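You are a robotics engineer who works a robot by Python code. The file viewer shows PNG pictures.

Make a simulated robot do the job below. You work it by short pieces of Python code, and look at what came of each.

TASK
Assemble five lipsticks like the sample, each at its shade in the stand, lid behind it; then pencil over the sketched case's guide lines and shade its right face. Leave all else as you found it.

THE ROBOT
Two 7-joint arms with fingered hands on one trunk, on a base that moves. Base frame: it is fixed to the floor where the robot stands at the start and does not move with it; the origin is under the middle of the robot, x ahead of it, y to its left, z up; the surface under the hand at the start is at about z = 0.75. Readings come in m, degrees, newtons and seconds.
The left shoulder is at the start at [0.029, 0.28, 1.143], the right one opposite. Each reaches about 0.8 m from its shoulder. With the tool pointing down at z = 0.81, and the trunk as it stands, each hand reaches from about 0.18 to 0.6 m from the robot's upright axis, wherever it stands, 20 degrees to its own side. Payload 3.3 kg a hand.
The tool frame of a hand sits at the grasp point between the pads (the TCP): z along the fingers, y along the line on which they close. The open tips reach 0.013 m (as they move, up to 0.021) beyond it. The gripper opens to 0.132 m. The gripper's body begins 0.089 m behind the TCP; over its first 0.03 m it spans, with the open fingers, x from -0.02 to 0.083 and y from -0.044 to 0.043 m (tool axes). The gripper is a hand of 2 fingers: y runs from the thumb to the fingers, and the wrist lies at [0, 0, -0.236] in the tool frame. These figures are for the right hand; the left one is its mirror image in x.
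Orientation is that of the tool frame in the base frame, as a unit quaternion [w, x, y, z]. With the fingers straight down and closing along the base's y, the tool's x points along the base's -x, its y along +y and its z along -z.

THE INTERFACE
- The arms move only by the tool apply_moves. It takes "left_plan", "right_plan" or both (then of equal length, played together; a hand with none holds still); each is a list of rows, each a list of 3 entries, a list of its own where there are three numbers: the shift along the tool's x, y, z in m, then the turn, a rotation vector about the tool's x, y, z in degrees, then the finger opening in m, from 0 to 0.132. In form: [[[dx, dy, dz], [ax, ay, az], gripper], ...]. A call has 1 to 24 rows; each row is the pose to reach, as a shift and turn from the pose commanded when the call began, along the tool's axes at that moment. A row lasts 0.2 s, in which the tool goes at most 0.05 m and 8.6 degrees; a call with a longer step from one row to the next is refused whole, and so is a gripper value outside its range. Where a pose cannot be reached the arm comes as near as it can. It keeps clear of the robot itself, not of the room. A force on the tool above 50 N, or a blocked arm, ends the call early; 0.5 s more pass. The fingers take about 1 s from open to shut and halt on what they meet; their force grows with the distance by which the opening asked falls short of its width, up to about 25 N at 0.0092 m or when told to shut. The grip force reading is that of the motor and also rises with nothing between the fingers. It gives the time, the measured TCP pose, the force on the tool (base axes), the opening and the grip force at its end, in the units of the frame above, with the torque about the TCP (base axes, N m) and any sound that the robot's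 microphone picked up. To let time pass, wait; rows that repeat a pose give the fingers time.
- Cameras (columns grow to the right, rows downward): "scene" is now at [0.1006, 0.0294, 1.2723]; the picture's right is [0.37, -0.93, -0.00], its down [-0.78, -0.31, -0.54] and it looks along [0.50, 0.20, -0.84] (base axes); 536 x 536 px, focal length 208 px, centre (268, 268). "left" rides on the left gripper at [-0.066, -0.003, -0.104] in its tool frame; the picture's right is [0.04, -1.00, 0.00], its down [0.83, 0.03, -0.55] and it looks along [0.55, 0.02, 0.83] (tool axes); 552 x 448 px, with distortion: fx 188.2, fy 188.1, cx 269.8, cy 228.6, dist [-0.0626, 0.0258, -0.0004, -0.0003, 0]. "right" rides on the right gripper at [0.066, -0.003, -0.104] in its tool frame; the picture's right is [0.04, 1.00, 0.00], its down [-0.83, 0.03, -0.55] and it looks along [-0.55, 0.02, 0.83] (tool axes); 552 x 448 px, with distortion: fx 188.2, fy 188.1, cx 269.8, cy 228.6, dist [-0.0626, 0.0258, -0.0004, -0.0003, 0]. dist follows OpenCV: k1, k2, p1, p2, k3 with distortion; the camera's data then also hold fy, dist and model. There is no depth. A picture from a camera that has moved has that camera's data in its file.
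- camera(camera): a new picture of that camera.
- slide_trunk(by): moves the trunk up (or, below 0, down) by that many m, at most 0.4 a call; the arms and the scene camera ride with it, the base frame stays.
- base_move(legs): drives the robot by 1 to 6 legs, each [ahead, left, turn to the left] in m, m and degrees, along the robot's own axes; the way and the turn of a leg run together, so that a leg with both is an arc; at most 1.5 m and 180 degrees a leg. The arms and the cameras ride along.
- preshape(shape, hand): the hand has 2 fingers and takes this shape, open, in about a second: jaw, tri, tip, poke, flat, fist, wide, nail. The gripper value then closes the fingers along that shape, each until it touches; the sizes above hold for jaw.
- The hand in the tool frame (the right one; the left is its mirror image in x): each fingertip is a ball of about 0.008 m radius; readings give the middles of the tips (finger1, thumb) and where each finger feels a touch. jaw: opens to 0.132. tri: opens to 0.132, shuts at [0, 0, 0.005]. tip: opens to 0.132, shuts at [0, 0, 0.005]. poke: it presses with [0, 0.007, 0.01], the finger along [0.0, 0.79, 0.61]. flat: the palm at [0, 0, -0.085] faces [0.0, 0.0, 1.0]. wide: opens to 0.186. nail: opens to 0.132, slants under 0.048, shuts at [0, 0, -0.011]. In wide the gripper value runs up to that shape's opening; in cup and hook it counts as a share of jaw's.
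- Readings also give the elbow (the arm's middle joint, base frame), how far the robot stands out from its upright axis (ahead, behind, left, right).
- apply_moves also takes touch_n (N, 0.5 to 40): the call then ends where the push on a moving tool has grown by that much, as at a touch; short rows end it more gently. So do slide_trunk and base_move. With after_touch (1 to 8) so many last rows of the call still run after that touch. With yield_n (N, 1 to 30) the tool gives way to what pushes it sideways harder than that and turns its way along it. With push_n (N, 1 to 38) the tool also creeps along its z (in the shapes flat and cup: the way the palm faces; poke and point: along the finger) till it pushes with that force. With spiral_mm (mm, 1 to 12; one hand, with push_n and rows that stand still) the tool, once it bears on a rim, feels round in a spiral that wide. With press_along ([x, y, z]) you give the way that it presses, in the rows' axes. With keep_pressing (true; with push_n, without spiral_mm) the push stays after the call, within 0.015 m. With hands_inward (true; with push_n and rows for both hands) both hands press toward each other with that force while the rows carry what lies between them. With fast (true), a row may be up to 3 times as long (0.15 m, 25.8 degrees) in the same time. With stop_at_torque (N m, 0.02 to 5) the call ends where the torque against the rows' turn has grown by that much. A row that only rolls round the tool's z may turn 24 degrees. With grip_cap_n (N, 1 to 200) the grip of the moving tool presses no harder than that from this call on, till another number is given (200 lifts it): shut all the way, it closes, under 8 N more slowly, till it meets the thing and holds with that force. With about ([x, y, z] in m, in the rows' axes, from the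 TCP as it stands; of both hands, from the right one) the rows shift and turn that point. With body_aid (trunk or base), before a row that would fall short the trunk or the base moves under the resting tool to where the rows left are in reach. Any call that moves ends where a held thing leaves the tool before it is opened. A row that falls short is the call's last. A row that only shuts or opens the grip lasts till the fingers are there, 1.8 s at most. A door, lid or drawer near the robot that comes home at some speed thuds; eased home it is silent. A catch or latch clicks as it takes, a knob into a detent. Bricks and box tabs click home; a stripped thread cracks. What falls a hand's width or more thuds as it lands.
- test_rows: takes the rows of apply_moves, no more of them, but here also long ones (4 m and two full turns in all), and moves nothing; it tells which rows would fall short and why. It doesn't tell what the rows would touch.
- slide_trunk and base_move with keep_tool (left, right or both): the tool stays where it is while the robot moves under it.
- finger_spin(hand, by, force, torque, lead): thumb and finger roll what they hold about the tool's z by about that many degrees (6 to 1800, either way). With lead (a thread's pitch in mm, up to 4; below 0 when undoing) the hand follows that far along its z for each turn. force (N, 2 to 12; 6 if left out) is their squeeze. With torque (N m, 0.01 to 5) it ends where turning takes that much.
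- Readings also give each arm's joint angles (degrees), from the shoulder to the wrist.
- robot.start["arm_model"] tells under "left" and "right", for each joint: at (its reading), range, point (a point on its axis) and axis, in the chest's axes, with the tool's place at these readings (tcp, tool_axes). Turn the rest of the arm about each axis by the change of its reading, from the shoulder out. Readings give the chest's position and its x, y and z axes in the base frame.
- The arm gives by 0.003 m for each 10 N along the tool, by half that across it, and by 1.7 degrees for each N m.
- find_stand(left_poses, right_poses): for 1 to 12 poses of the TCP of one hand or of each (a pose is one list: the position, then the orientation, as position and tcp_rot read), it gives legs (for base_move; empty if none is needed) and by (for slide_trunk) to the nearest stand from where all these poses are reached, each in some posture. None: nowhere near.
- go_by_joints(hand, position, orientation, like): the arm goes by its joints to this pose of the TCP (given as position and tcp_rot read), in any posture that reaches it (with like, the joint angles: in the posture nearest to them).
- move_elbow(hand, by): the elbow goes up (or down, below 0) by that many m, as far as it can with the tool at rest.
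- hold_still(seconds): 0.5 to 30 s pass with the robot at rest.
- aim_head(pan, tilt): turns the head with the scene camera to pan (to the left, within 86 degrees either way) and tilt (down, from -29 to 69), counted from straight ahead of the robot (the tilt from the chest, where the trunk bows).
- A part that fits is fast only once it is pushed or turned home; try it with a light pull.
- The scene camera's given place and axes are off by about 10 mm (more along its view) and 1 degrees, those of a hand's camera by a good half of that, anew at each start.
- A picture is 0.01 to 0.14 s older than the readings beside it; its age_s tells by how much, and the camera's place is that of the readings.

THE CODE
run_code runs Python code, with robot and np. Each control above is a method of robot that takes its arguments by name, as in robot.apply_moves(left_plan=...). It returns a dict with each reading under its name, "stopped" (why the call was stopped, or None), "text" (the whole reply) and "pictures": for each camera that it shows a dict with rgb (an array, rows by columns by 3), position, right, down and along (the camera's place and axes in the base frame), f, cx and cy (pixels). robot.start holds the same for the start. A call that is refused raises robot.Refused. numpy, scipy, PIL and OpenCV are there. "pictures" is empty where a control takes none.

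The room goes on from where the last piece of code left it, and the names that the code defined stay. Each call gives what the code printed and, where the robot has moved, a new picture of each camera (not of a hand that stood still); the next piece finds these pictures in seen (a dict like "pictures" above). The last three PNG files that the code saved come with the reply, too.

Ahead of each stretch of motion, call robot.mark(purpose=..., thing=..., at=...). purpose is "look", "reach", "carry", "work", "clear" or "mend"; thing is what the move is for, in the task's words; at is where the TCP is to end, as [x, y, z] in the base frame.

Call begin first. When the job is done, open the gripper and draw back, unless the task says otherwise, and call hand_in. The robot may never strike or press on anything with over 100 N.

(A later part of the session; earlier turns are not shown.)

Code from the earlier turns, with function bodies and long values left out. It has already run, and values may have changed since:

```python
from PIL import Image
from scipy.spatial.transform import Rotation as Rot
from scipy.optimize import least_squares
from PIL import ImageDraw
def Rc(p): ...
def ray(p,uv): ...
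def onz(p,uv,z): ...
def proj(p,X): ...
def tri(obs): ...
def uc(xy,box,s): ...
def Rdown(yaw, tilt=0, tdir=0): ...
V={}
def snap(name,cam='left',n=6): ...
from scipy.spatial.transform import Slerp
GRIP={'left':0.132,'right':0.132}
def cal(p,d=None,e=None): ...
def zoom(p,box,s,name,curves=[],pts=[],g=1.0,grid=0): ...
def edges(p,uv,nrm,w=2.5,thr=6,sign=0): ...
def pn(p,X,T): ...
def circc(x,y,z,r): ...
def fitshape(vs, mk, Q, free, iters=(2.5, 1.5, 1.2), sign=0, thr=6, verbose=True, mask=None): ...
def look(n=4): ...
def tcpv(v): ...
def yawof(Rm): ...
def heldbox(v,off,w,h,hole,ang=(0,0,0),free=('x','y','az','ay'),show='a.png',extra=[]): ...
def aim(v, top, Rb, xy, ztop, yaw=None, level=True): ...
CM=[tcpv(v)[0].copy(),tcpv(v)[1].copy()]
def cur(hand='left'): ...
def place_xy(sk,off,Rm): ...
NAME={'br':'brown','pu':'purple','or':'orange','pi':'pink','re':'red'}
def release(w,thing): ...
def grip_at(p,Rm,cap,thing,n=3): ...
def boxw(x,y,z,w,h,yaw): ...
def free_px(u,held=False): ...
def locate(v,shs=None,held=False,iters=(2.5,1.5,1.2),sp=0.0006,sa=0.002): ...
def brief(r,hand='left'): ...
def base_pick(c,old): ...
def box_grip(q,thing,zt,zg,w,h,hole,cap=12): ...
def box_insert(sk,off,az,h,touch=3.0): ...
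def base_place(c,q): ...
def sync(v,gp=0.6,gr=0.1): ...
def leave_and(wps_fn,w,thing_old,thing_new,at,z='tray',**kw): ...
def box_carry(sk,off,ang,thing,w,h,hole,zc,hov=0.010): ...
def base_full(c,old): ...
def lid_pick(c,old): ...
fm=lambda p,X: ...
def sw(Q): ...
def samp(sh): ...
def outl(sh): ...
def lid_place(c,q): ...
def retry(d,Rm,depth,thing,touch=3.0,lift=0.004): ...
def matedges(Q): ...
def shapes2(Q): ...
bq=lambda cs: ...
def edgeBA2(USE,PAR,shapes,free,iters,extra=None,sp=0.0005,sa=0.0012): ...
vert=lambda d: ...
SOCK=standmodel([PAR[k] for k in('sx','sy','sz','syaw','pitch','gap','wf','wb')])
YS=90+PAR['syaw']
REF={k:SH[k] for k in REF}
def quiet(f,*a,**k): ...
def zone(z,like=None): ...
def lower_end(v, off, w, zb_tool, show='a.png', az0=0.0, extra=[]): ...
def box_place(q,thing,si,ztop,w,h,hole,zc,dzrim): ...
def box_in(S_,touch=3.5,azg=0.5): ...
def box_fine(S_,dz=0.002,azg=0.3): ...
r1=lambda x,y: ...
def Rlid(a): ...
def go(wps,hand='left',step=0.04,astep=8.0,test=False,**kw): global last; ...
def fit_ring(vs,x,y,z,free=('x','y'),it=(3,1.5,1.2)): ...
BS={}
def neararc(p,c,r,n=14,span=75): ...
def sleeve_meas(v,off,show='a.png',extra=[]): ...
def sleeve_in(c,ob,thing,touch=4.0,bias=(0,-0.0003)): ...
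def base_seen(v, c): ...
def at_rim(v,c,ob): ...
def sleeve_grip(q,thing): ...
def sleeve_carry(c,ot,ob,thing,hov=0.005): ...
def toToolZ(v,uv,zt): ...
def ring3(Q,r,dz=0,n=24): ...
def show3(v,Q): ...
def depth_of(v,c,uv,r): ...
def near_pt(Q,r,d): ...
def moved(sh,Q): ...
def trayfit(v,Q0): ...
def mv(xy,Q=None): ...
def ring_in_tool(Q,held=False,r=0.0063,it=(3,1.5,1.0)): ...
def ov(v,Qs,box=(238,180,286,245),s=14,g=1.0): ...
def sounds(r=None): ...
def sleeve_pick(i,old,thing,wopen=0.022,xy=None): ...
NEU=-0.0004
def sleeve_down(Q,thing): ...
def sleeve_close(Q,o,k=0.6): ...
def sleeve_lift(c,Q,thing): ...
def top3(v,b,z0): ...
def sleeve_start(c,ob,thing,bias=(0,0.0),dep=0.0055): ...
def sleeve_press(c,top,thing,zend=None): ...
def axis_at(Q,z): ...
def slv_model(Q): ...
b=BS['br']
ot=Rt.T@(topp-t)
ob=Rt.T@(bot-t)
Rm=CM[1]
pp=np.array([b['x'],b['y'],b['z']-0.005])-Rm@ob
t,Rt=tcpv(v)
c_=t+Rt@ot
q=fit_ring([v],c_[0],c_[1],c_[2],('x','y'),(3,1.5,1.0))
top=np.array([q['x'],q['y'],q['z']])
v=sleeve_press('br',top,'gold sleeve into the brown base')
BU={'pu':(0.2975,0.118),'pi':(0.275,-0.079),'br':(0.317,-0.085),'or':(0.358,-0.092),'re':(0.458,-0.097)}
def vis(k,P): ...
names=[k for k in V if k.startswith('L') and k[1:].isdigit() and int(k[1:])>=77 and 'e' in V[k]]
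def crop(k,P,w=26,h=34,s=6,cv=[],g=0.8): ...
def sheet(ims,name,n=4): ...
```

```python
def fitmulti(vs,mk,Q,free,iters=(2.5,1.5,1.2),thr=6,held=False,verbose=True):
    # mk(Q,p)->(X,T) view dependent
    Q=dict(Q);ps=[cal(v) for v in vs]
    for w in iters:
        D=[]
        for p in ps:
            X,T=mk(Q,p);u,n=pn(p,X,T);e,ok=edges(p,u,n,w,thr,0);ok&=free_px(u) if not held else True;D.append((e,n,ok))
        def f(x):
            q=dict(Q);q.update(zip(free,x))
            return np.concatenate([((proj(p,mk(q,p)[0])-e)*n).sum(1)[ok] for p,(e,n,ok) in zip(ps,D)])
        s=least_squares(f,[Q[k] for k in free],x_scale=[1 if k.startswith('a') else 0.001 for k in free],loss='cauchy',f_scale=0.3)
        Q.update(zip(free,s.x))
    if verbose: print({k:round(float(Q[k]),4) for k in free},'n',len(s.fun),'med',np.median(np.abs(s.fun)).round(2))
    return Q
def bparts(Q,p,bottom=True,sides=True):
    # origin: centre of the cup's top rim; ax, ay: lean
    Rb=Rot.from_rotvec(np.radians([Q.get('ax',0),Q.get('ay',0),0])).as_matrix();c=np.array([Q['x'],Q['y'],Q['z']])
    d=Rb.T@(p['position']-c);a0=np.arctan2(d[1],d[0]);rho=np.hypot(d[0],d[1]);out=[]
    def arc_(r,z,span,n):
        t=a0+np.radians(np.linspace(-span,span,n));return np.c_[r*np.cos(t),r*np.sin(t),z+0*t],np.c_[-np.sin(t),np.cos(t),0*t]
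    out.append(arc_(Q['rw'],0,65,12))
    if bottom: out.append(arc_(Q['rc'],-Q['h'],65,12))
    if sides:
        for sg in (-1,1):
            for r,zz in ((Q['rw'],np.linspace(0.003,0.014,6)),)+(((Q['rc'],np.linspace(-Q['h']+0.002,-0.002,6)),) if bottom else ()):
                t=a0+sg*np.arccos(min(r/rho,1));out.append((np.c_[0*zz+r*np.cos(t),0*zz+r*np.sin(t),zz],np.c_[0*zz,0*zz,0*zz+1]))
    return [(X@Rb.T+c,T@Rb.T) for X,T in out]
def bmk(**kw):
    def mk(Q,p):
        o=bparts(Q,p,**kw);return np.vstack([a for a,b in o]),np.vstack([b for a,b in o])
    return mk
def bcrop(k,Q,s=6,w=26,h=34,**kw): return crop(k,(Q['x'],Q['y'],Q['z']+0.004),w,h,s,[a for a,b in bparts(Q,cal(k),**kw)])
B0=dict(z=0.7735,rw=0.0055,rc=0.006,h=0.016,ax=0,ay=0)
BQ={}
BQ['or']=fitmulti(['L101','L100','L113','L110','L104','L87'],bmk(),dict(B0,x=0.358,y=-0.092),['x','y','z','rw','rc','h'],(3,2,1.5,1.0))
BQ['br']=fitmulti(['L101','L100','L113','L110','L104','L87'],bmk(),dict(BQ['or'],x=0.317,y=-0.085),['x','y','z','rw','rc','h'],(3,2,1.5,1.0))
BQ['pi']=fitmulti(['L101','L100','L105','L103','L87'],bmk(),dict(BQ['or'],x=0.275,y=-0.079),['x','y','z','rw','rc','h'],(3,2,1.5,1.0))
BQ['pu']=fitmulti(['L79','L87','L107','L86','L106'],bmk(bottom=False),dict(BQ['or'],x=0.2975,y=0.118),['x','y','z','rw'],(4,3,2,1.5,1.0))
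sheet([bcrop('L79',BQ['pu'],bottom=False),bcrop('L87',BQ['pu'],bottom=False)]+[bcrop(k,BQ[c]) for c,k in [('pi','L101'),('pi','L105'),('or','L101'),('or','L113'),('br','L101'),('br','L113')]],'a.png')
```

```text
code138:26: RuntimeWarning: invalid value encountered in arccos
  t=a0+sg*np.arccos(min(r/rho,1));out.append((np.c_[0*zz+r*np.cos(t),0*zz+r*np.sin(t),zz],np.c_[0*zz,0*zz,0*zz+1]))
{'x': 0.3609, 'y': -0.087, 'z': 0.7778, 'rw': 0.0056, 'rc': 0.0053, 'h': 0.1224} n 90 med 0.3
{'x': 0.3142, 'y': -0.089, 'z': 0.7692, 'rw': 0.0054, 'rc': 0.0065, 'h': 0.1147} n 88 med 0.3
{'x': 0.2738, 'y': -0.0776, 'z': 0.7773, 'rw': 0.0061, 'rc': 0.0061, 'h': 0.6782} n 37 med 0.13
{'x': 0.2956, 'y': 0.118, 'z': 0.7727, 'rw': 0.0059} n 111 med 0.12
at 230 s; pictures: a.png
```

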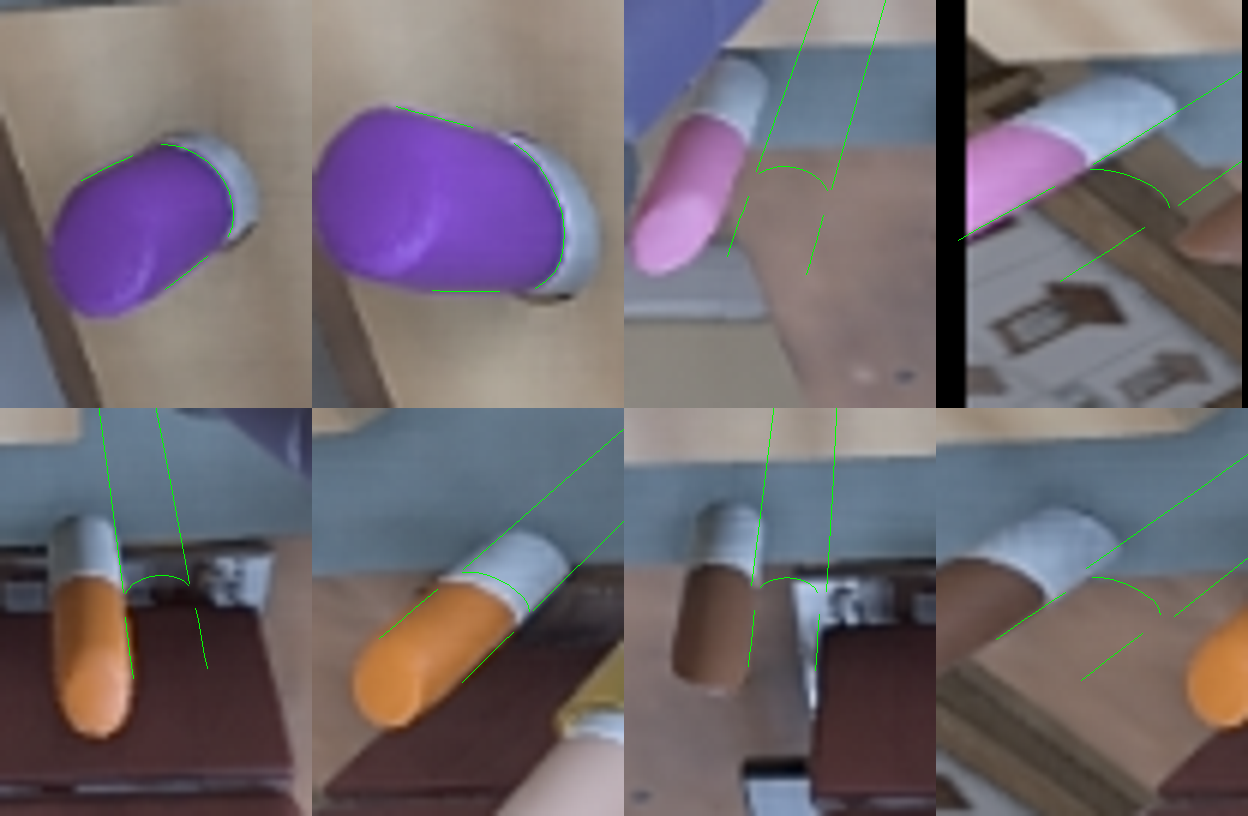

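```python
box=(190,250,340,350)
ini={}
for c,pt in dict(pi=(55,192),br=(365,226),orr=(692,252)).items():
    P=onz(cal('L101'),uc(pt,box,7),0.7727);d=P[:2]-cal('L101')['position'][:2];ini[c[:2]]=P[:2]+0.0058*d/np.linalg.norm(d)
print(ini)
B0=dict(z=0.7727,rw=0.0058,rc=0.006,h=0.015,ax=0,ay=0)
for c,vs in dict(orr=['L101','L100','L113','L110','L104','L87'],br=['L101','L100','L113','L110','L104','L87'],pi=['L101','L100','L105','L103','L87']).items():
    c=c[:2];q=fitmulti(vs,bmk(),dict(B0,x=ini[c][0],y=ini[c][1]),['x','y'],(2.5,2))
    BQ[c]=fitmulti(vs,bmk(),q,['x','y','z','rw','rc','h'],(1.5,1.0))
sheet([bcrop(k,BQ[c]) for c,k in [('pi','L101'),('pi','L105'),('or','L101'),('or','L113'),('br','L101'),('br','L113')]]+[crop(k,(0.455,-0.09,0.775)) for k in ('L94','L113')],'a.png')
```

```text
{'pi': array([ 0.2618, -0.0688]), 'br': array([ 0.3041, -0.0809]), 'or': array([ 0.3503, -0.0921])}
{'x': 0.3496, 'y': -0.0923} n 272 med 0.32
{'x': 0.3495, 'y': -0.0922, 'z': 0.7727, 'rw': 0.0059, 'rc': 0.006, 'h': 0.0131} n 268 med 0.15
{'x': 0.3046, 'y': -0.0805} n 262 med 0.22
{'x': 0.3047, 'y': -0.0805, 'z': 0.7727, 'rw': 0.0059, 'rc': 0.0058, 'h': 0.0131} n 264 med 0.13
{'x': 0.2615, 'y': -0.0695} n 150 med 0.2
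{'x': 0.2612, 'y': -0.0697, 'z': 0.7724, 'rw': 0.0059, 'rc': 0.0059, 'h': 0.0129} n 160 med 0.09
at 230 s; pictures: a.png
```

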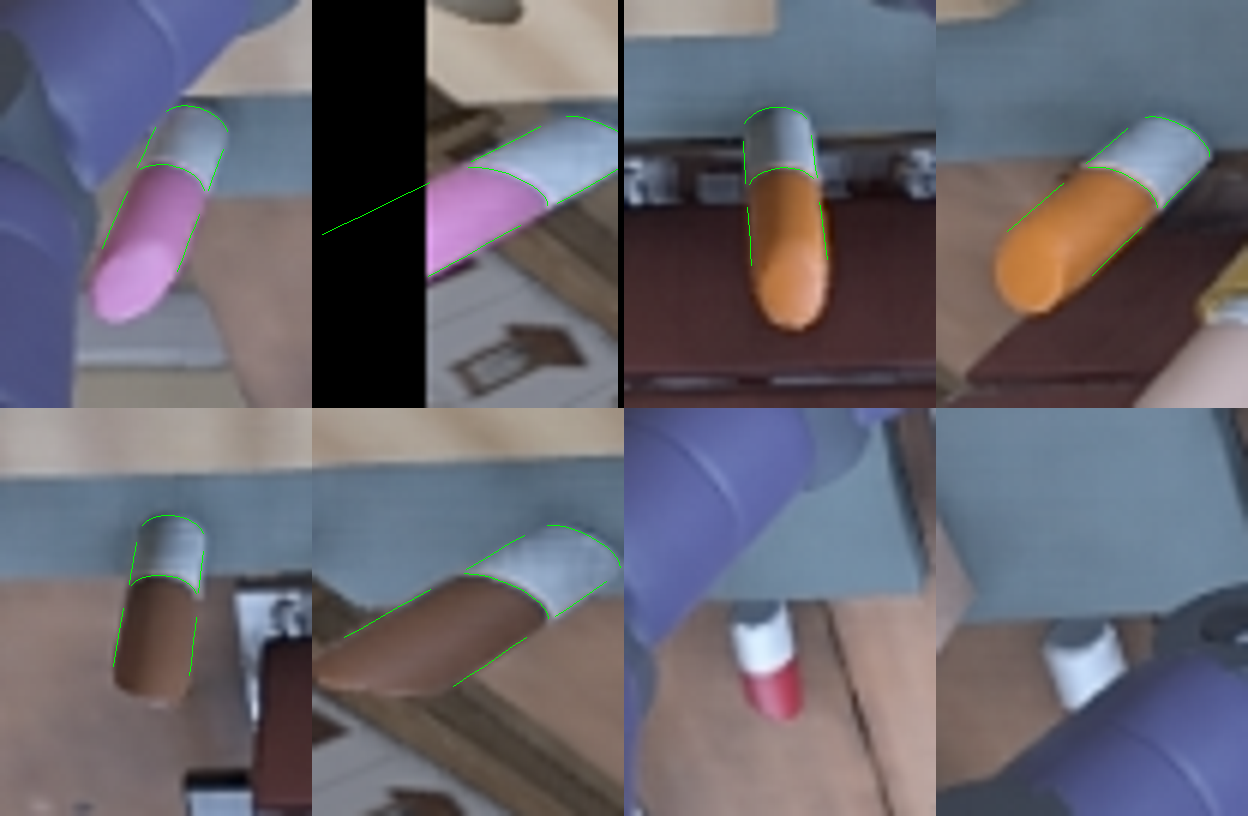

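```python
alln=[k for k in V if k.startswith('L') and k[1:].isdigit()]
ok=[k for k in alln if vis(k,(0.458,-0.11,0.758)) and vis(k,(0.458,-0.11,0.758))<0.33]
print(ok)
sel=ok[::max(1,len(ok)//20)][:20]
ims=[]
for k in sel:
    a=crop(k,(0.458,-0.105,0.765),26,26,4.5);ImageDraw.Draw(a).text((3,3),k+' t=%.0f'%V[k]['rd']['time'],fill=(255,255,0));ims.append(a)
sheet(ims,'a.png',5)
print([k for k in V if not(k.startswith('L') and k[1:].isdigit())])
```

```text
['L4', 'L5', 'L8', 'L9', 'L10', 'L11', 'L19', 'L20', 'L23', 'L24', 'L27', 'L28', 'L30', 'L38', 'L39', 'L42', 'L43', 'L51', 'L52', 'L55', 'L59', 'L60', 'L61', 'L82', 'L83', 'L84', 'L85', 'L90', 'L91', 'L92', 'L93', 'L94', 'L95', 'L96', 'L97', 'L98', 'L99', 'L104', 'L105']
Traceback (most recent call last):
  File "code140", line 7, in <module>
    a=crop(k,(0.458,-0.105,0.765),26,26,4.5);ImageDraw.Draw(a).text((3,3),k+' t=%.0f'%V[k]['rd']['time'],fill=(255,255,0));ims.append(a)
                                                                                      ~~~~~~~~~~^^^^^^^^
KeyError: 'time'
at 230 s; pictures: none, as the robot has not moved
```

```python
sel=['L4','L5','L8','L10','L19','L23','L27','L30','L38','L42','L43','L51','L52','L55','L59','L60','L61','L82','L90','L104']
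ims=[]
for k in sel:
    a=crop(k,(0.458,-0.105,0.765),26,26,4.5);ImageDraw.Draw(a).text((3,3),k,fill=(255,255,0));ims.append(a)
sheet(ims,'a.png',5)
print([k for k in V if not(k.startswith('L') and k[1:].isdigit())])
s_=snap('S_b','scene',10);zoom(s_,(235,245,315,325),12,'b.png',g=0.8)
r_=snap('R_b','right',10);zoom(r_,(385,100,495,210),9,'c.png',g=0.8)
```

```text
['R0', 'S0', 'R1', 'S1', 'S2', 'R2', 'S5', 'R5', 'S6', 'S7', 'R7', 'S_pi', 'S_or', 'R_or', 'R_or2']
at 230 s; pictures: a.png, b.png, c.png
```

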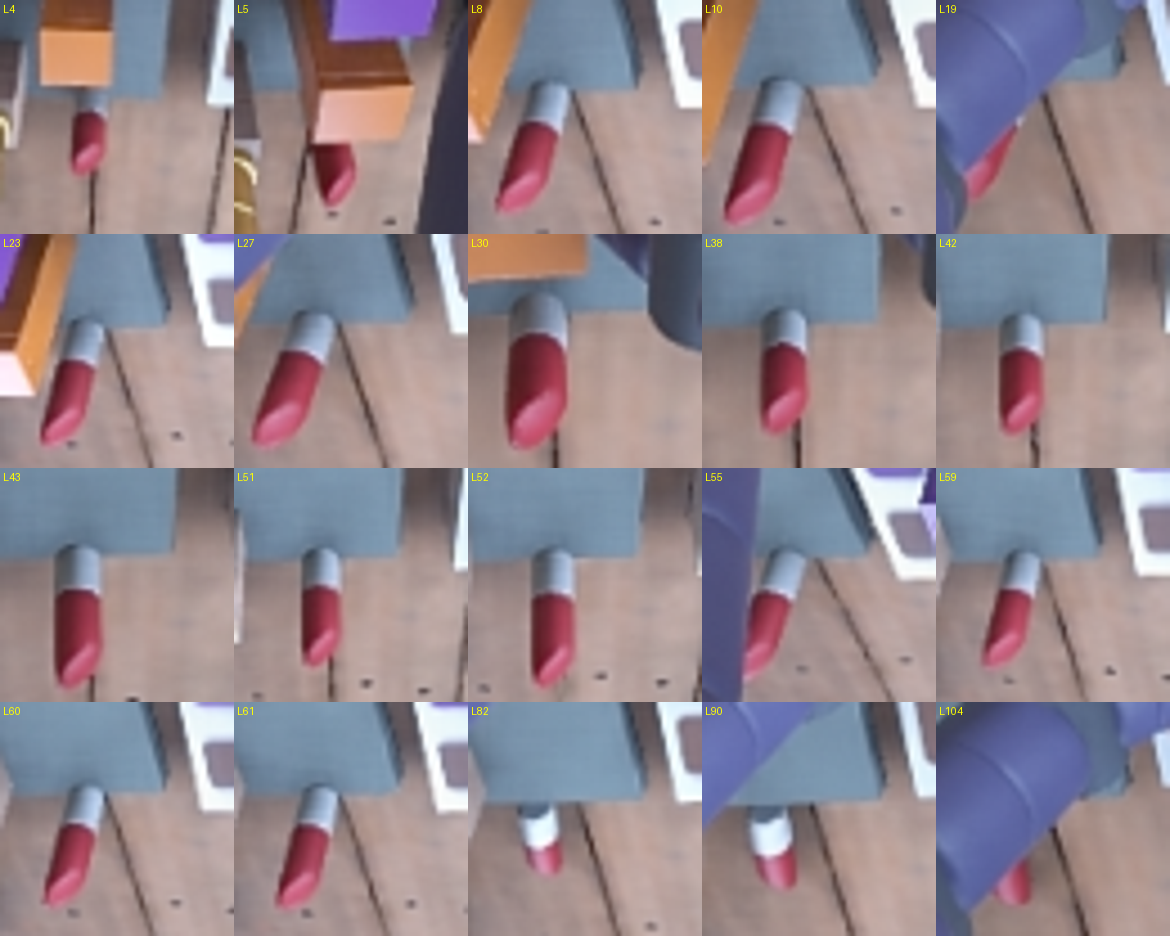

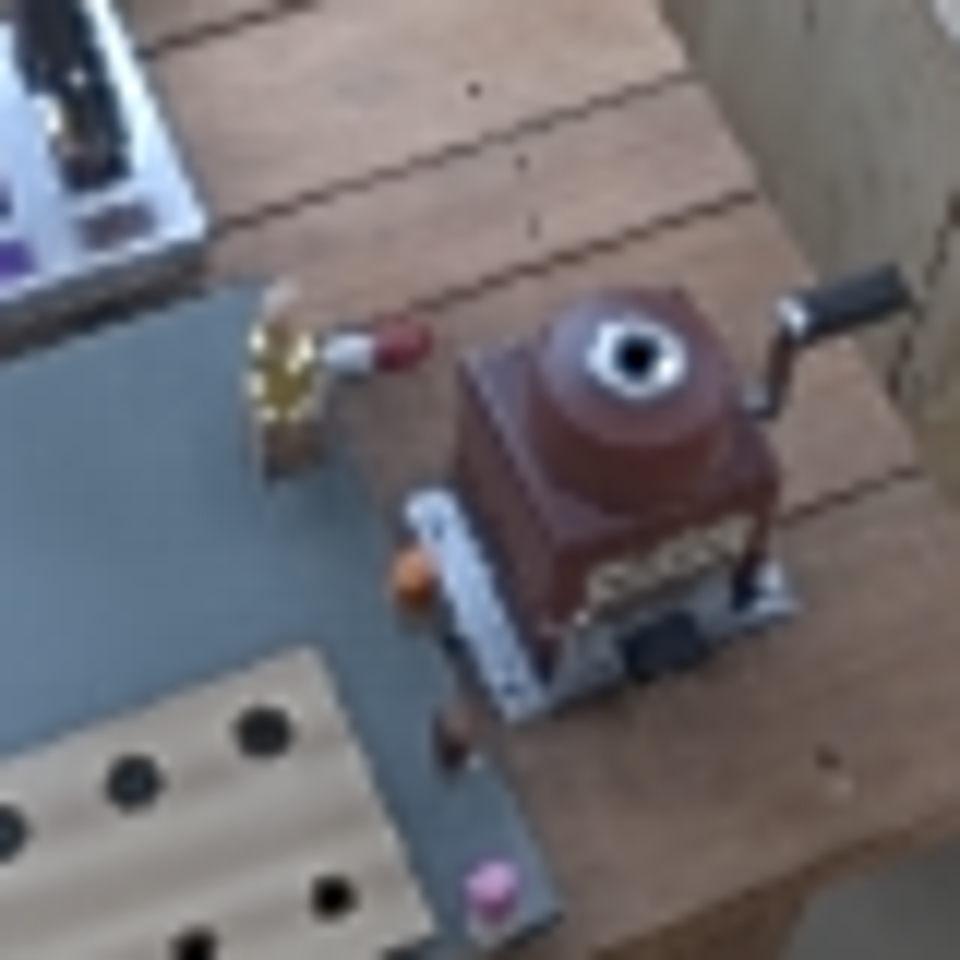

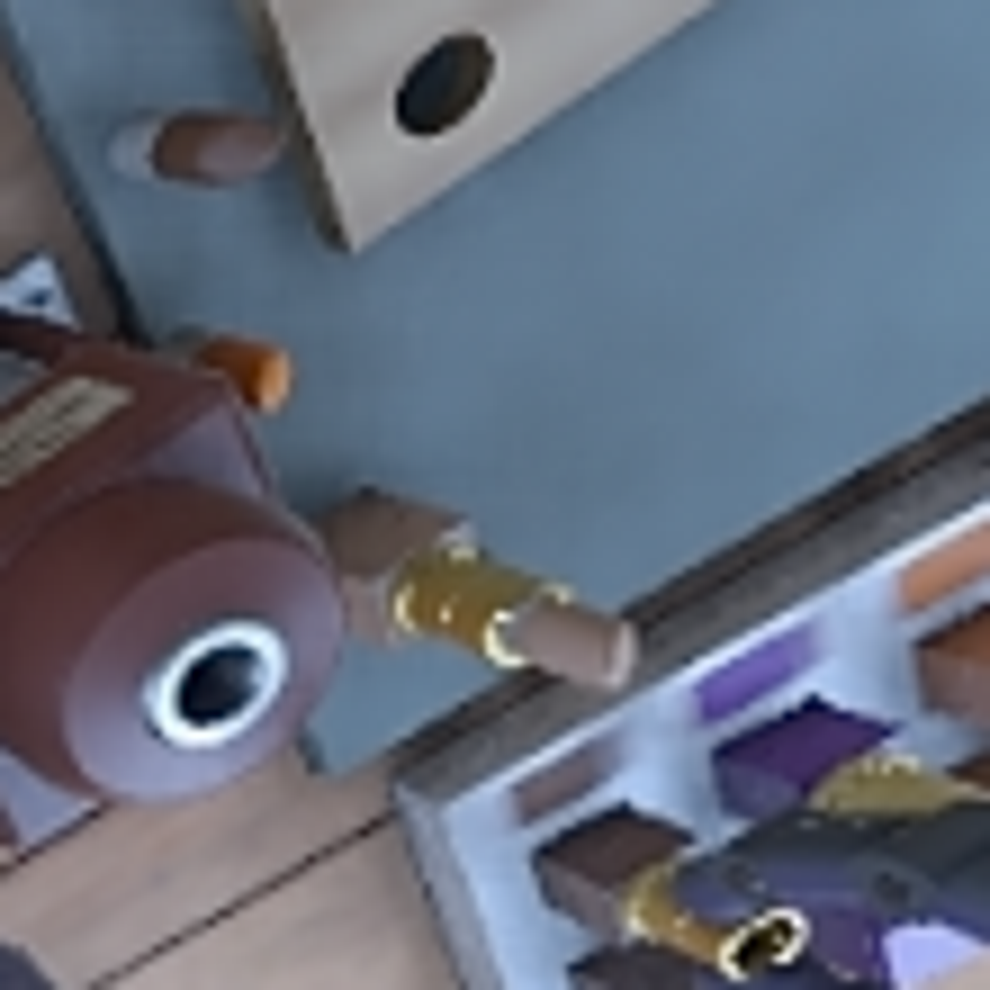

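```python
zoom('L101',(220,260,360,430),6.5,'a.png',g=0.6)
zoom('L113',(0,200,200,400),5.5,'b.png',g=0.6)
zoom('L110',(0,190,200,400),5.5,'c.png',g=0.6)
```

```text
at 230 s; pictures: a.png, b.png, c.png
```

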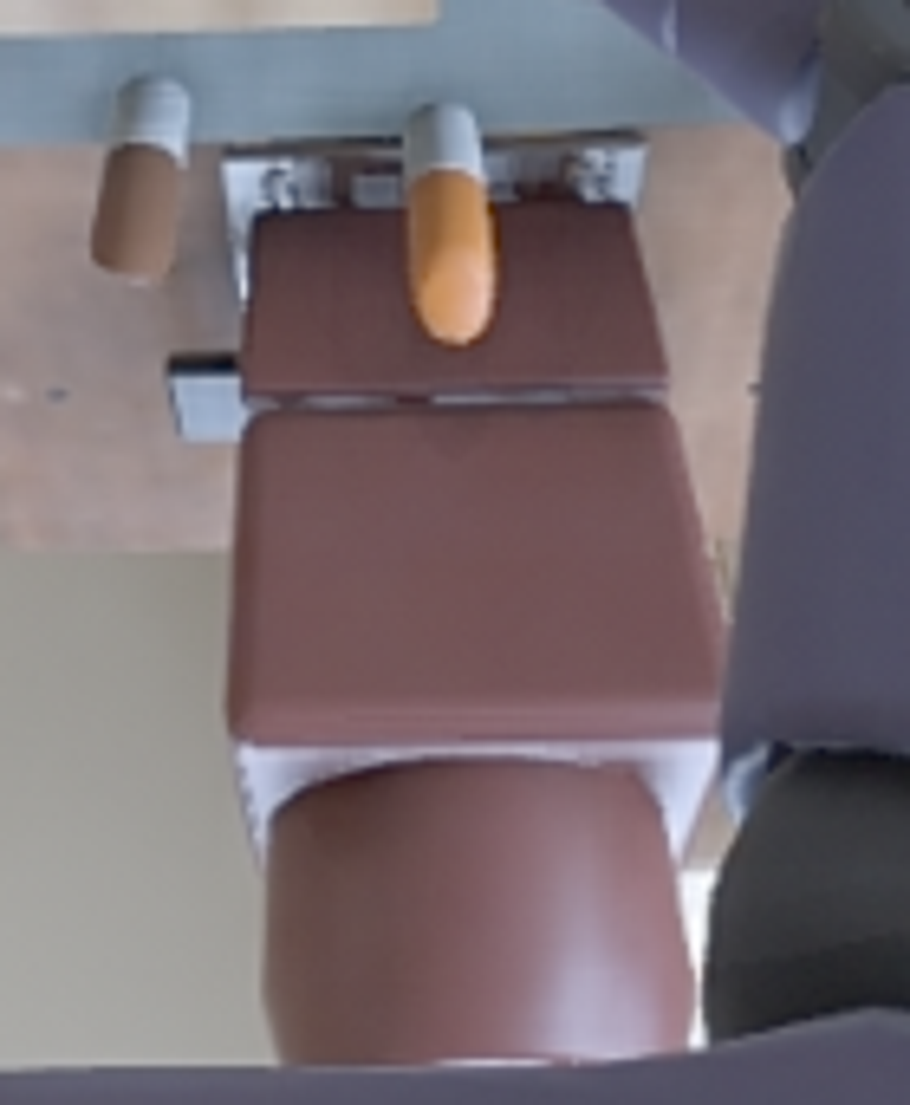

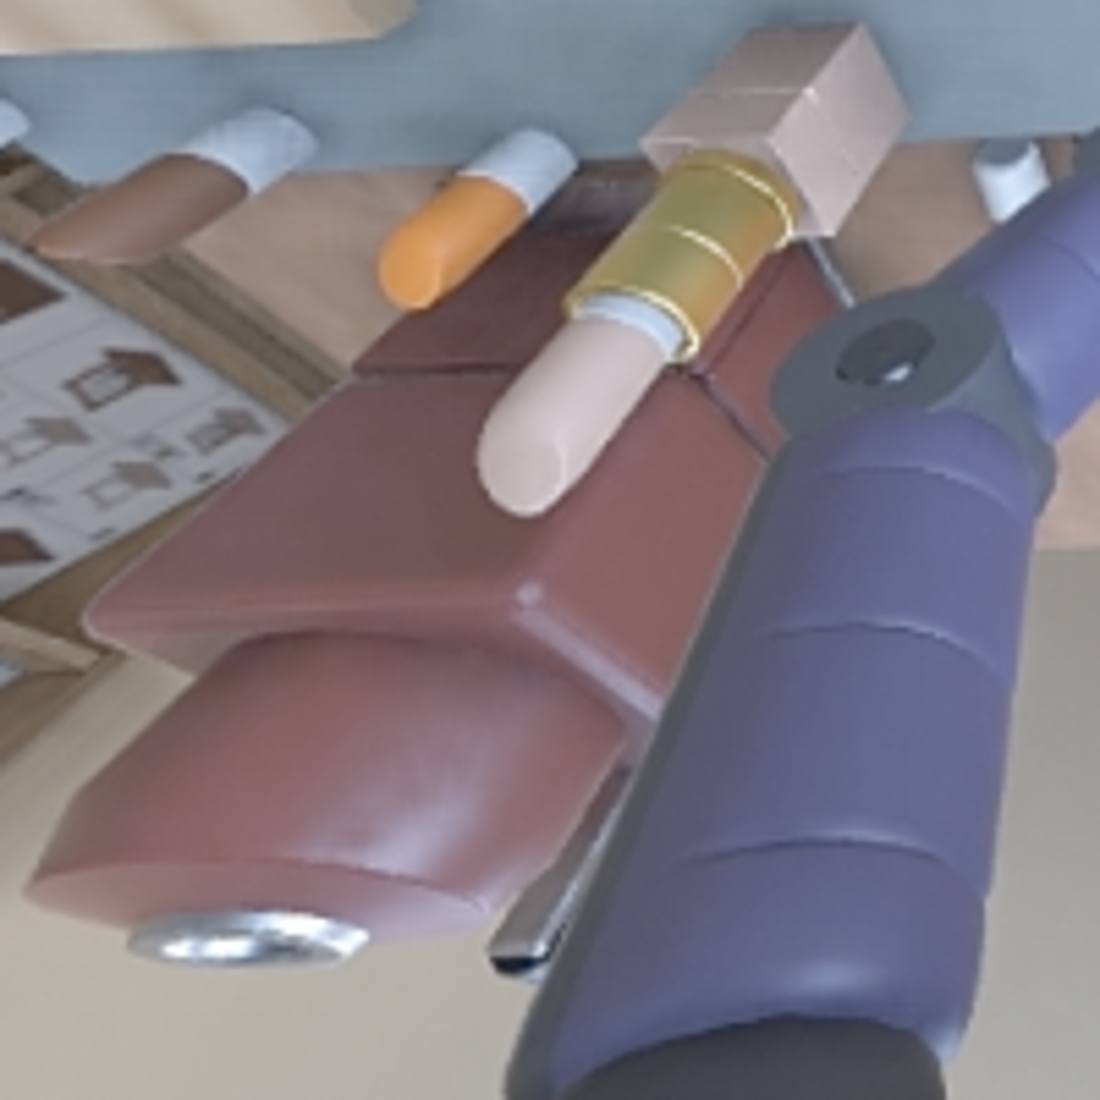

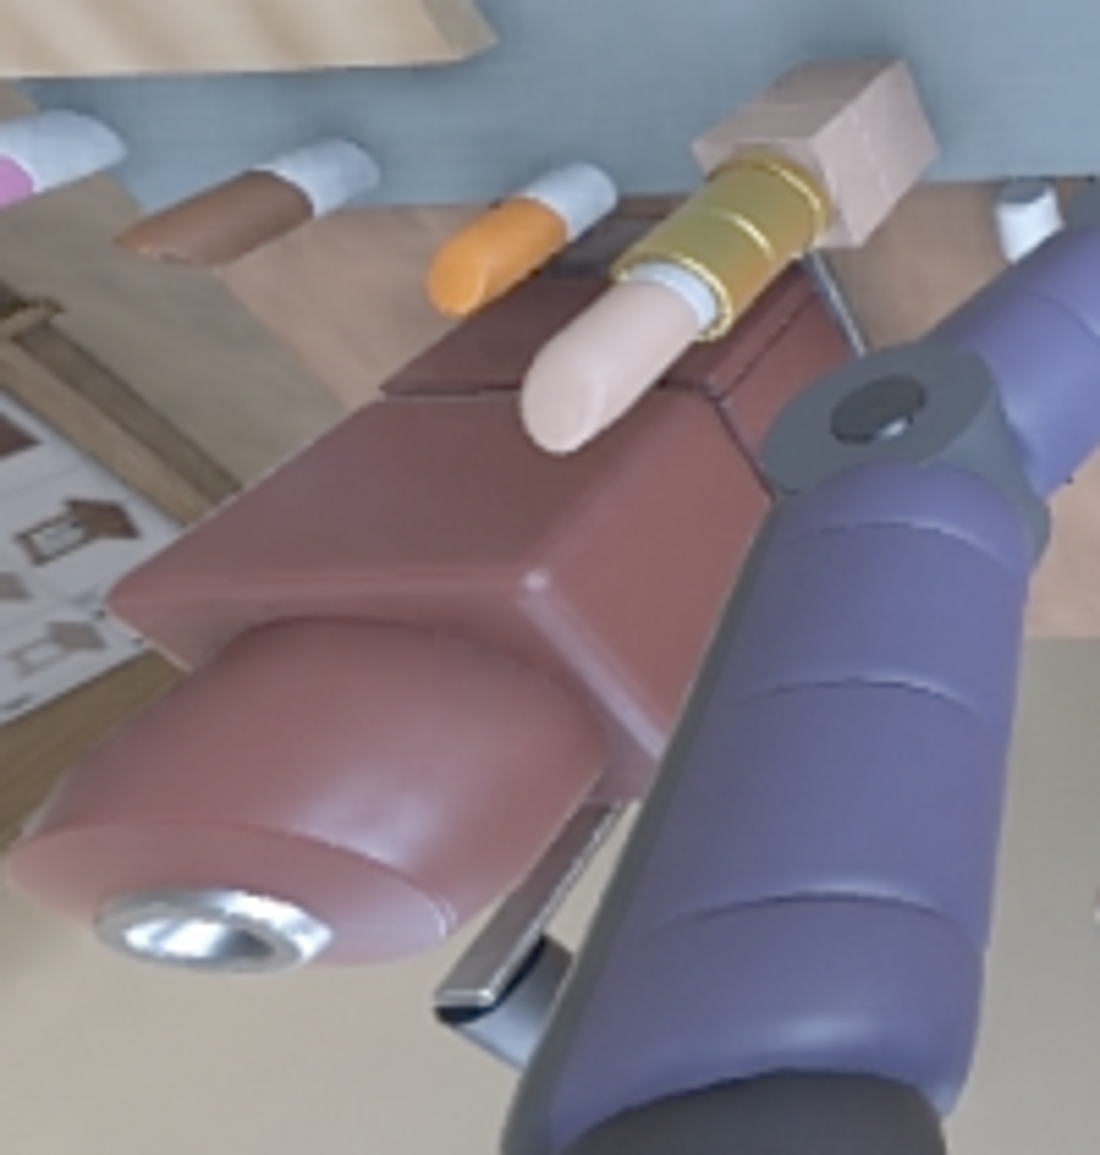

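```python
bA,bB,bC=((220,260,360,430),6.5),((0,200,200,400),5.5),((0,190,200,400),5.5)
def T3(*obs):
    return tri([(cal(k),uc(pt,*bx)) for k,pt,bx in obs])
try:
    for nm,o in dict(lowL=((245,392),(355,368),(381,388)),lowR=((667,382),(700,368),(715,392)),upL=((233,735),(88,620),(108,598)),upR=((722,730),(520,605),(535,585))).items():
        print(nm,T3(('L101',o[0],bA),('L113',o[1],bB),('L110',o[2],bC)))
    print('ring',tri([(cal('L113'),uc((248,940),*bB)),(cal('L110'),uc((213,930),*bC)),(cal('L100'),(291,406)),(cal('L86'),(293,415))]))
    print('crank',T3(('L113',(515,962),bB),('L110',(462,1003),bC)))
    print('sample tip',T3(('L113',(527,515),bB),('L110',(558,452),bC)))
except Exception as e: print('err',e)
zoom('L101',(80,190,440,440),3.2,'a.png',g=0.7)
```

```text
lowL (array([ 0.3155, -0.1153,  0.7893]), [0.0, 0.4, 0.5])
lowR (array([ 0.3809, -0.1234,  0.7892]), [1.2, 0.4, 0.8])
upL (array([ 0.3162, -0.117 ,  0.8344]), [0.7, 0.7, 0.4])
upR (array([ 0.3783, -0.1243,  0.8341]), [1.0, 0.3, 1.3])
ring (array([ 0.343 , -0.1503,  0.8673]), [0.4, 0.3, 0.9, 0.7])
crank (array([ 0.3454, -0.1918,  0.8634]), [0.3, 0.3])
sample tip (array([ 0.4147, -0.0889,  0.8427]), [0.5, 0.5])
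at 230 s; pictures: a.png
```

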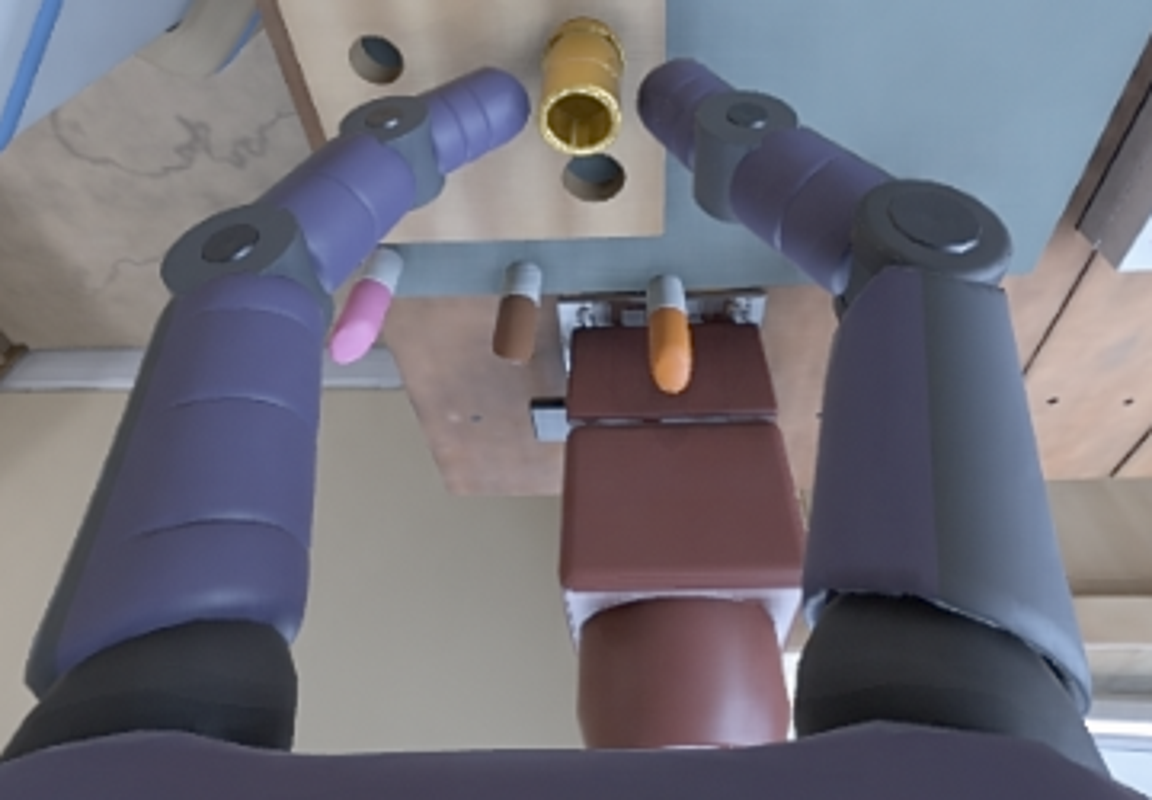

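```python
bx=((80,190,440,440),3.2);p=cal('L101');t,Rt=tcpv('L101')
def intool(uv,x):
    d=Rt.T@ray(p,uv)[0];o=Rt.T@(p['position']-t);return o+d*(x-o[0])/d[0]
for nm,pt,x in [('f tip',(490,103),0),('f dist',(383,117),-0.009),('f dist outer',(340,130),-0.009),('f mid',(230,243),-0.011),('f mid outer',(162,272),-0.011),('f base outer',(28,680),0),('f base inner',(300,630),0),
                ('t tip',(680,95),0),('t dist',(747,115),-0.009),('t dist outer',(797,115),-0.009),('t mid',(935,220),-0.012),('t mid outer',(1012,245),-0.012),('t base outer',(1090,700),0),('t base inner',(805,610),0)]:
    print(nm,(intool(uc(pt,*bx),x)*1000).round(1))
print(V['L101']['rd'].keys() if 'rd' in V['L101'] else None)
```

```text
f tip [ 0.  19.5  7.5]
f dist [ -9.   34.3 -10.9]
f dist outer [ -9.   40.8 -14.6]
f mid [-11.   44.2 -44.1]
f mid outer [-11.   50.5 -49.1]
f base outer [  0.   44.  -84.8]
f base inner [  0.   22.1 -82.2]
t tip [  0.  -20.4   7.8]
t dist [ -9.  -29.3 -14.7]
t dist outer [ -9.  -37.7 -15.2]
t mid [-12.  -47.  -45.1]
t mid outer [-12.  -54.2 -49.9]
t base outer [  0.  -43.3 -87.2]
t base inner [  0.  -22.7 -81.3]
dict_keys(['stopped', 'taken'])
at 230 s; pictures: none, as the robot has not moved
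```

```python
SM={}
cand=[k for k in V if k.startswith('L') and k[1:].isdigit() and 'e' in V[k]]
for c,k0 in dict(re=82,pi=90,orr=103,pu=110).items():
    c=c[:2];b=BS[c];vs=[k for k in cand if int(k[1:])>=k0 and vis(k,(b['x'],b['y'],0.8185)) and vis(k,(b['x'],b['y'],0.8185))<0.15]
    y0={'or':0.009,'pu':-0.031}.get(c,b['y'])
    q=fitshape(vs,lambda Q:[ring3(Q,Q['r'])[:2]],dict(x=b['x'],y=y0,z=0.8185,ax=0,ay=0,r=0.0063),['x','y','z','r'],(3,2,1.5,1.0),sign=1);SM[c]=q;print(c,vs)
SM['br']=dict(x=0.5293,y=-0.0706,z=0.8185,ax=0,ay=0,r=0.0063)
def handpts(w):
    e=(w-0.021)/2
    F=[(0,0.0187+e,0.005,0.008),(0,0.0343+e*0.9,-0.011,0.0095),(0,0.0442+e*0.55,-0.044,0.012),(0,0.033,-0.085,0.015)]
    T=[(0,-0.0188-e,0.005,0.008),(0,-0.0293-e*0.9,-0.0147,0.0098),(0,-0.047-e*0.55,-0.045,0.013),(0,-0.033,-0.087,0.015)]
    out=[]
    for L in (F,T):
        L=np.array(L)
        for i in range(3): out+=list(L[i]+(L[i+1]-L[i])*np.linspace(0,1,6)[:,None])
    for x in np.linspace(-0.073,0.01,5):
        for y in np.linspace(-0.034,0.034,4):
            for z in (-0.099,-0.112): out.append((x,y,z,0.011))
    for z in np.linspace(-0.14,-0.3,7): out.append((0,0,z,0.05))
    return np.array(out)
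OBS={'sample':('c',0.4147,-0.087,0.007,0.848),'sampleS':('c',0.4147,-0.086,0.009,0.818),'sampleB':('c',0.4147,-0.085,0.015,0.791),
     'sharp':('b',0.345,-0.152,0.034,0.033,-7,0.836),'sharpT':('c',0.343,-0.1503,0.031,0.868),'crank':('b',0.342,-0.21,0.012,0.03,-7,0.875),
     'rack':('b',0.312,0.04,0.045,0.10,-4.5,0.7675),'stand':('b',0.55,0.007,0.05,0.10,-4.7,0.7705),'table':('b',0.5,0.3,0.26,0.6,0,0.7505)}
for c in BQ: OBS['b'+c]=('c',BQ[c]['x'],BQ[c]['y'],0.006,0.8015)
for c in SM: OBS['s'+c]=('c',SM[c]['x'],SM[c]['y'],0.0085,0.8187)
for i in range(5,10): OBS['l%d'%i]=('b',SOCK[i][0],SOCK[i][1],0.011,0.011,-4.7,0.8065)
def sdf(o,P):
    if o[0]=='c': d=np.hypot(P[:,0]-o[1],P[:,1]-o[2])-o[3];h=P[:,2]-o[4]
    else:
        a=np.radians(o[5]);q=np.abs((P[:,:2]-o[1:3])@np.array([[np.cos(a),-np.sin(a)],[np.sin(a),np.cos(a)]]))-o[3:5]
        d=np.linalg.norm(np.maximum(q,0),axis=1)+np.minimum(q.max(1),0);h=P[:,2]-o[6]
    return np.hypot(np.maximum(d,0),np.maximum(h,0))+np.minimum(np.maximum(d,h),0)
def clear(wps,w=None,held=None,skip=(),p0R0=None,show=4):
    p,R=cur() if p0R0 is None else p0R0;res={};w=GRIP['left'] if w is None else w
    for wp in wps:
        p1=p if wp[0] is None else np.array(wp[0]);R1=R if wp[1] is None else wp[1];w=w if wp[2] is None or held is not None else wp[2]
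        H=handpts(w);H=H if held is None else np.vstack([H,held]);sl=Slerp([0,1],Rot.from_matrix([R,R1]))
        for s in np.linspace(0.1,1,6):
            P=p+(p1-p)*s+H[:,:3]@sl(s).as_matrix().T
            for k,o in OBS.items():
                if k not in skip: res[k]=min(res.get(k,9),(sdf(o,P)-H[:,3]).min())
        p,R=p1,R1
    r=sorted((round(v_*1000,1),k) for k,v_ in res.items());print('clear',[(float(a),k) for a,k in r[:show]]);return r[0][0]
def path(pts,R1,g=None,ds=0.032,rad=0.03,rot=(0.15,0.85),p0R0=None,g0=None,slowz=0.6):
    p0,R0=cur() if p0R0 is None else p0R0;Pn=[p0]+[np.array(a,float) for a in pts];t=np.linspace(0,1,10)[:,None];Pp=[p0[None]]
    for i in range(1,len(Pn)-1):
        a,b_=Pn[i-1]-Pn[i],Pn[i+1]-Pn[i];la,lb=np.linalg.norm(a),np.linalg.norm(b_)
        A=Pn[i]+a/la*min(rad,la*0.5);C=Pn[i]+b_/lb*min(rad,lb*0.5);Pp.append((1-t)**2*A+2*t*(1-t)*Pn[i]+t*t*C)
    Pp=np.vstack(Pp+[Pn[-1][None]]);sl=np.r_[0,np.cumsum(np.linalg.norm(np.diff(Pp,axis=0),axis=1))]
    S=np.linspace(0,sl[-1],300);Pp=np.c_[[np.interp(S,sl,Pp[:,k]) for k in range(3)]].T
    hs=np.clip((S/S[-1]-rot[0])/(rot[1]-rot[0]),0,1);ang=np.degrees(Rot.from_matrix(R0.T@R1).magnitude());slp=Slerp([0,1],Rot.from_matrix([R0,R1]))
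    dS=np.diff(S);cost=np.r_[0,np.cumsum(np.maximum(dS/ds*(1+slowz*(np.abs(np.diff(Pp[:,2]))>0.7*dS)),np.diff(hs)*ang/7.8))]
    n=int(np.ceil(cost[-1]));out=[];g0=GRIP['left'] if g0 is None else g0
    for c_ in np.linspace(0,cost[-1],n+1)[1:]:
        h=float(np.clip(np.interp(c_,cost,hs),0,1));out.append((np.array([np.interp(c_,cost,Pp[:,k]) for k in range(3)]),slp(h).as_matrix(),None if g is None else g0+(g-g0)*h))
    out[-1]=(Pn[-1],R1,g);return out
ZG=0.7862
for c,yaws,skip in [('pi',(95,100,105,110),('bpi',)),('br',(95,100,105,110),('bpi','bbr')),('or',(70,74,78,82),('bpi','bbr','bor')),('pu',(85,),('bpu',))]:
    for y in yaws:
        P=np.array([BQ[c]['x'],BQ[c]['y'],ZG]);print(c,y,end=' ');clear([(P,Rdown(y),0.019)],0.019,skip=skip+('rack',),p0R0=(P+[0,0,0.06],Rdown(y)))
```

```text
{'x': 0.542, 'y': 0.0883, 'z': 0.8194, 'r': 0.0063} n 269 med 0.13
re ['L82', 'L83', 'L84', 'L85', 'L90', 'L91', 'L92', 'L93', 'L96', 'L97', 'L98', 'L99']
{'x': 0.5389, 'y': 0.0485, 'z': 0.8192, 'r': 0.0068} n 257 med 0.37
pi ['L90', 'L91', 'L92', 'L93', 'L94', 'L95', 'L96', 'L97', 'L98', 'L99', 'L103', 'L104', 'L105']
{'x': 0.5352, 'y': 0.0084, 'z': 0.8191, 'r': 0.0063} n 151 med 0.23
or ['L103', 'L104', 'L105', 'L110', 'L111', 'L112', 'L113']
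{'x': 0.5319, 'y': -0.0312, 'z': 0.8203, 'r': 0.0062} n 86 med 0.17
pu ['L110', 'L111', 'L112', 'L113']
pi 95 clear [(2.6, 'bbr'), (22.7, 'table'), (37.1, 'sharp'), (39.8, 'bor')]
pi 100 clear [(4.9, 'bbr'), (22.7, 'table'), (40.9, 'sharp'), (42.0, 'bor')]
pi 105 clear [(7.3, 'bbr'), (22.7, 'table'), (44.5, 'bor'), (44.7, 'sharp')]
pi 110 clear [(9.9, 'bbr'), (22.7, 'table'), (47.2, 'bor'), (48.5, 'sharp')]
br 95 clear [(4.0, 'bor'), (22.7, 'table'), (25.2, 'sharpT'), (28.7, 'sharp')]
br 100 clear [(6.2, 'bor'), (22.7, 'table'), (25.8, 'sharpT'), (30.2, 'sharp')]
br 105 clear [(8.7, 'bor'), (22.7, 'table'), (25.8, 'sharpT'), (31.7, 'sharp')]
br 110 clear [(11.3, 'bor'), (22.7, 'table'), (25.8, 'sharpT'), (31.4, 'sharp')]
or 70 clear [(4.9, 'sharp'), (10.2, 'sample'), (12.2, 'sampleS'), (12.4, 'sharpT')]
or 74 clear [(7.4, 'sample'), (7.9, 'sharp'), (9.9, 'sampleS'), (12.9, 'sharpT')]
or 78 clear [(4.8, 'sample'), (7.8, 'sampleS'), (10.9, 'sharp'), (13.5, 'sharpT')]
or 82 clear [(2.5, 'sample'), (5.9, 'sampleS'), (13.8, 'sharp'), (14.2, 'sharpT')]
pu 85 clear [(22.7, 'table'), (163.9, 'stand'), (172.9, 'bpi'), (179.5, 'bbr')]
at 230 s; pictures: none, as the robot has not moved
```

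```python
OBS.update({'s'+c:('c',SM[c]['x'],SM[c]['y'],0.0085,0.8193) for c in SM})
BY={'pi':110,'br':108,'or':74,'pu':YS};WB=0.019
def bullet_reach(c,old,wopen=0.021,via=None,test=False):
    q=BQ[c];Rm=Rdown(BY[c]);tgt=place_xy((q['x'],q['y']),(NEU,0),Rm)+[0,0,ZG];p0=CM[0]
    wps=path(via(p0,tgt)+[tgt+[0,0,0.044]],Rm,g=WB,g0=wopen)+[(tgt+[0,0,0.031],Rm,WB,2)]
    m=clear(wps[1:],wopen,skip=('b'+c,),p0R0=wps[0][:2]);print(len(wps),'rows')
    if test: return go(wps,test=True)
    assert m>3
    leave_and(lambda:wps,wopen,old,NAME[c]+' bullet',tgt,grip_cap_n=5)
    v=look();locate(v);sync(v,0.5)
    q=fitmulti([v],bmk(bottom=c!='pu'),q,['x','y'],(3,2,1.5,1.0));print('moved',np.hypot(q['x']-BQ[c]['x'],q['y']-BQ[c]['y']))
    bcrop(v,q,10,36,40,bottom=c!='pu').save('a.png');return v,q
print(NAME)
via=lambda p0,t:[p0+[0,0,0.045],(0.42,-0.03,0.864),np.r_[t[:2],0.858]]
bullet_reach('pi','gold sleeve in the brown base',via=via,test=True)
```

```text
{'br': 'brown', 'pu': 'purple', 'or': 'orange', 'pi': 'pink', 're': 'red'}
clear [(8.2, 'sbr'), (19.5, 'bbr'), (20.0, 'l5'), (28.0, 'spu')]
13 rows
14 ['every row is in reach', 'left fingertips at the last pose, as now bent (base frame): [[0.249, -0.074, 0.81], [0.274, -0.065, 0.81]]']
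at 230 s; pictures: scene
```

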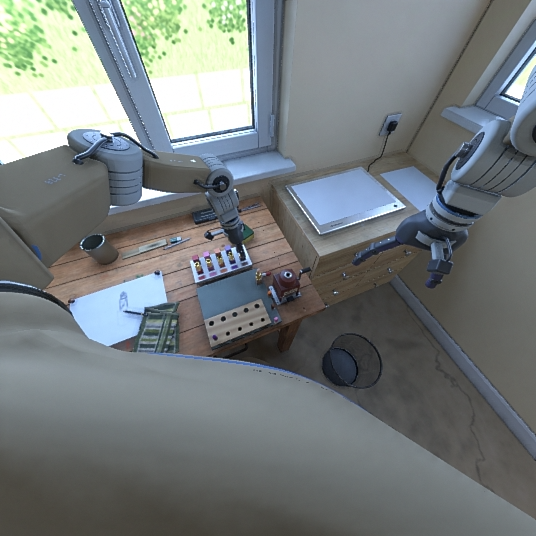

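```python
v,q=bullet_reach('pi','gold sleeve in the brown base',via=via)
```

```text
clear [(8.2, 'sbr'), (19.5, 'bbr'), (20.0, 'l5'), (28.0, 'spu')]
13 rows
t 231.4 p [0.5299, -0.068, 0.8158] yaw 85.0 F [0.1, 0.4, -0.7] w 0.0195 gf 0.0  
t 235.3 p [0.2622, -0.0694, 0.8157] yaw 109.8 F [-0.3, 0.0, -0.8] w 0.0194 gf 0.0  
  L114 e [-0.1  0.9 -0.   1.   0.4 -0.4] n 108 / 115 tcp [ 0.2618 -0.069   0.8158] yaw 109.73
  off from commanded [ 0.44  1.08 -1.36] [-0.03 -0.11 -0.27]
{'x': 0.2614, 'y': -0.0694} n 39 med 0.18
moved 0.00034028820094255736
at 235 s; pictures: scene, left, a.png
```

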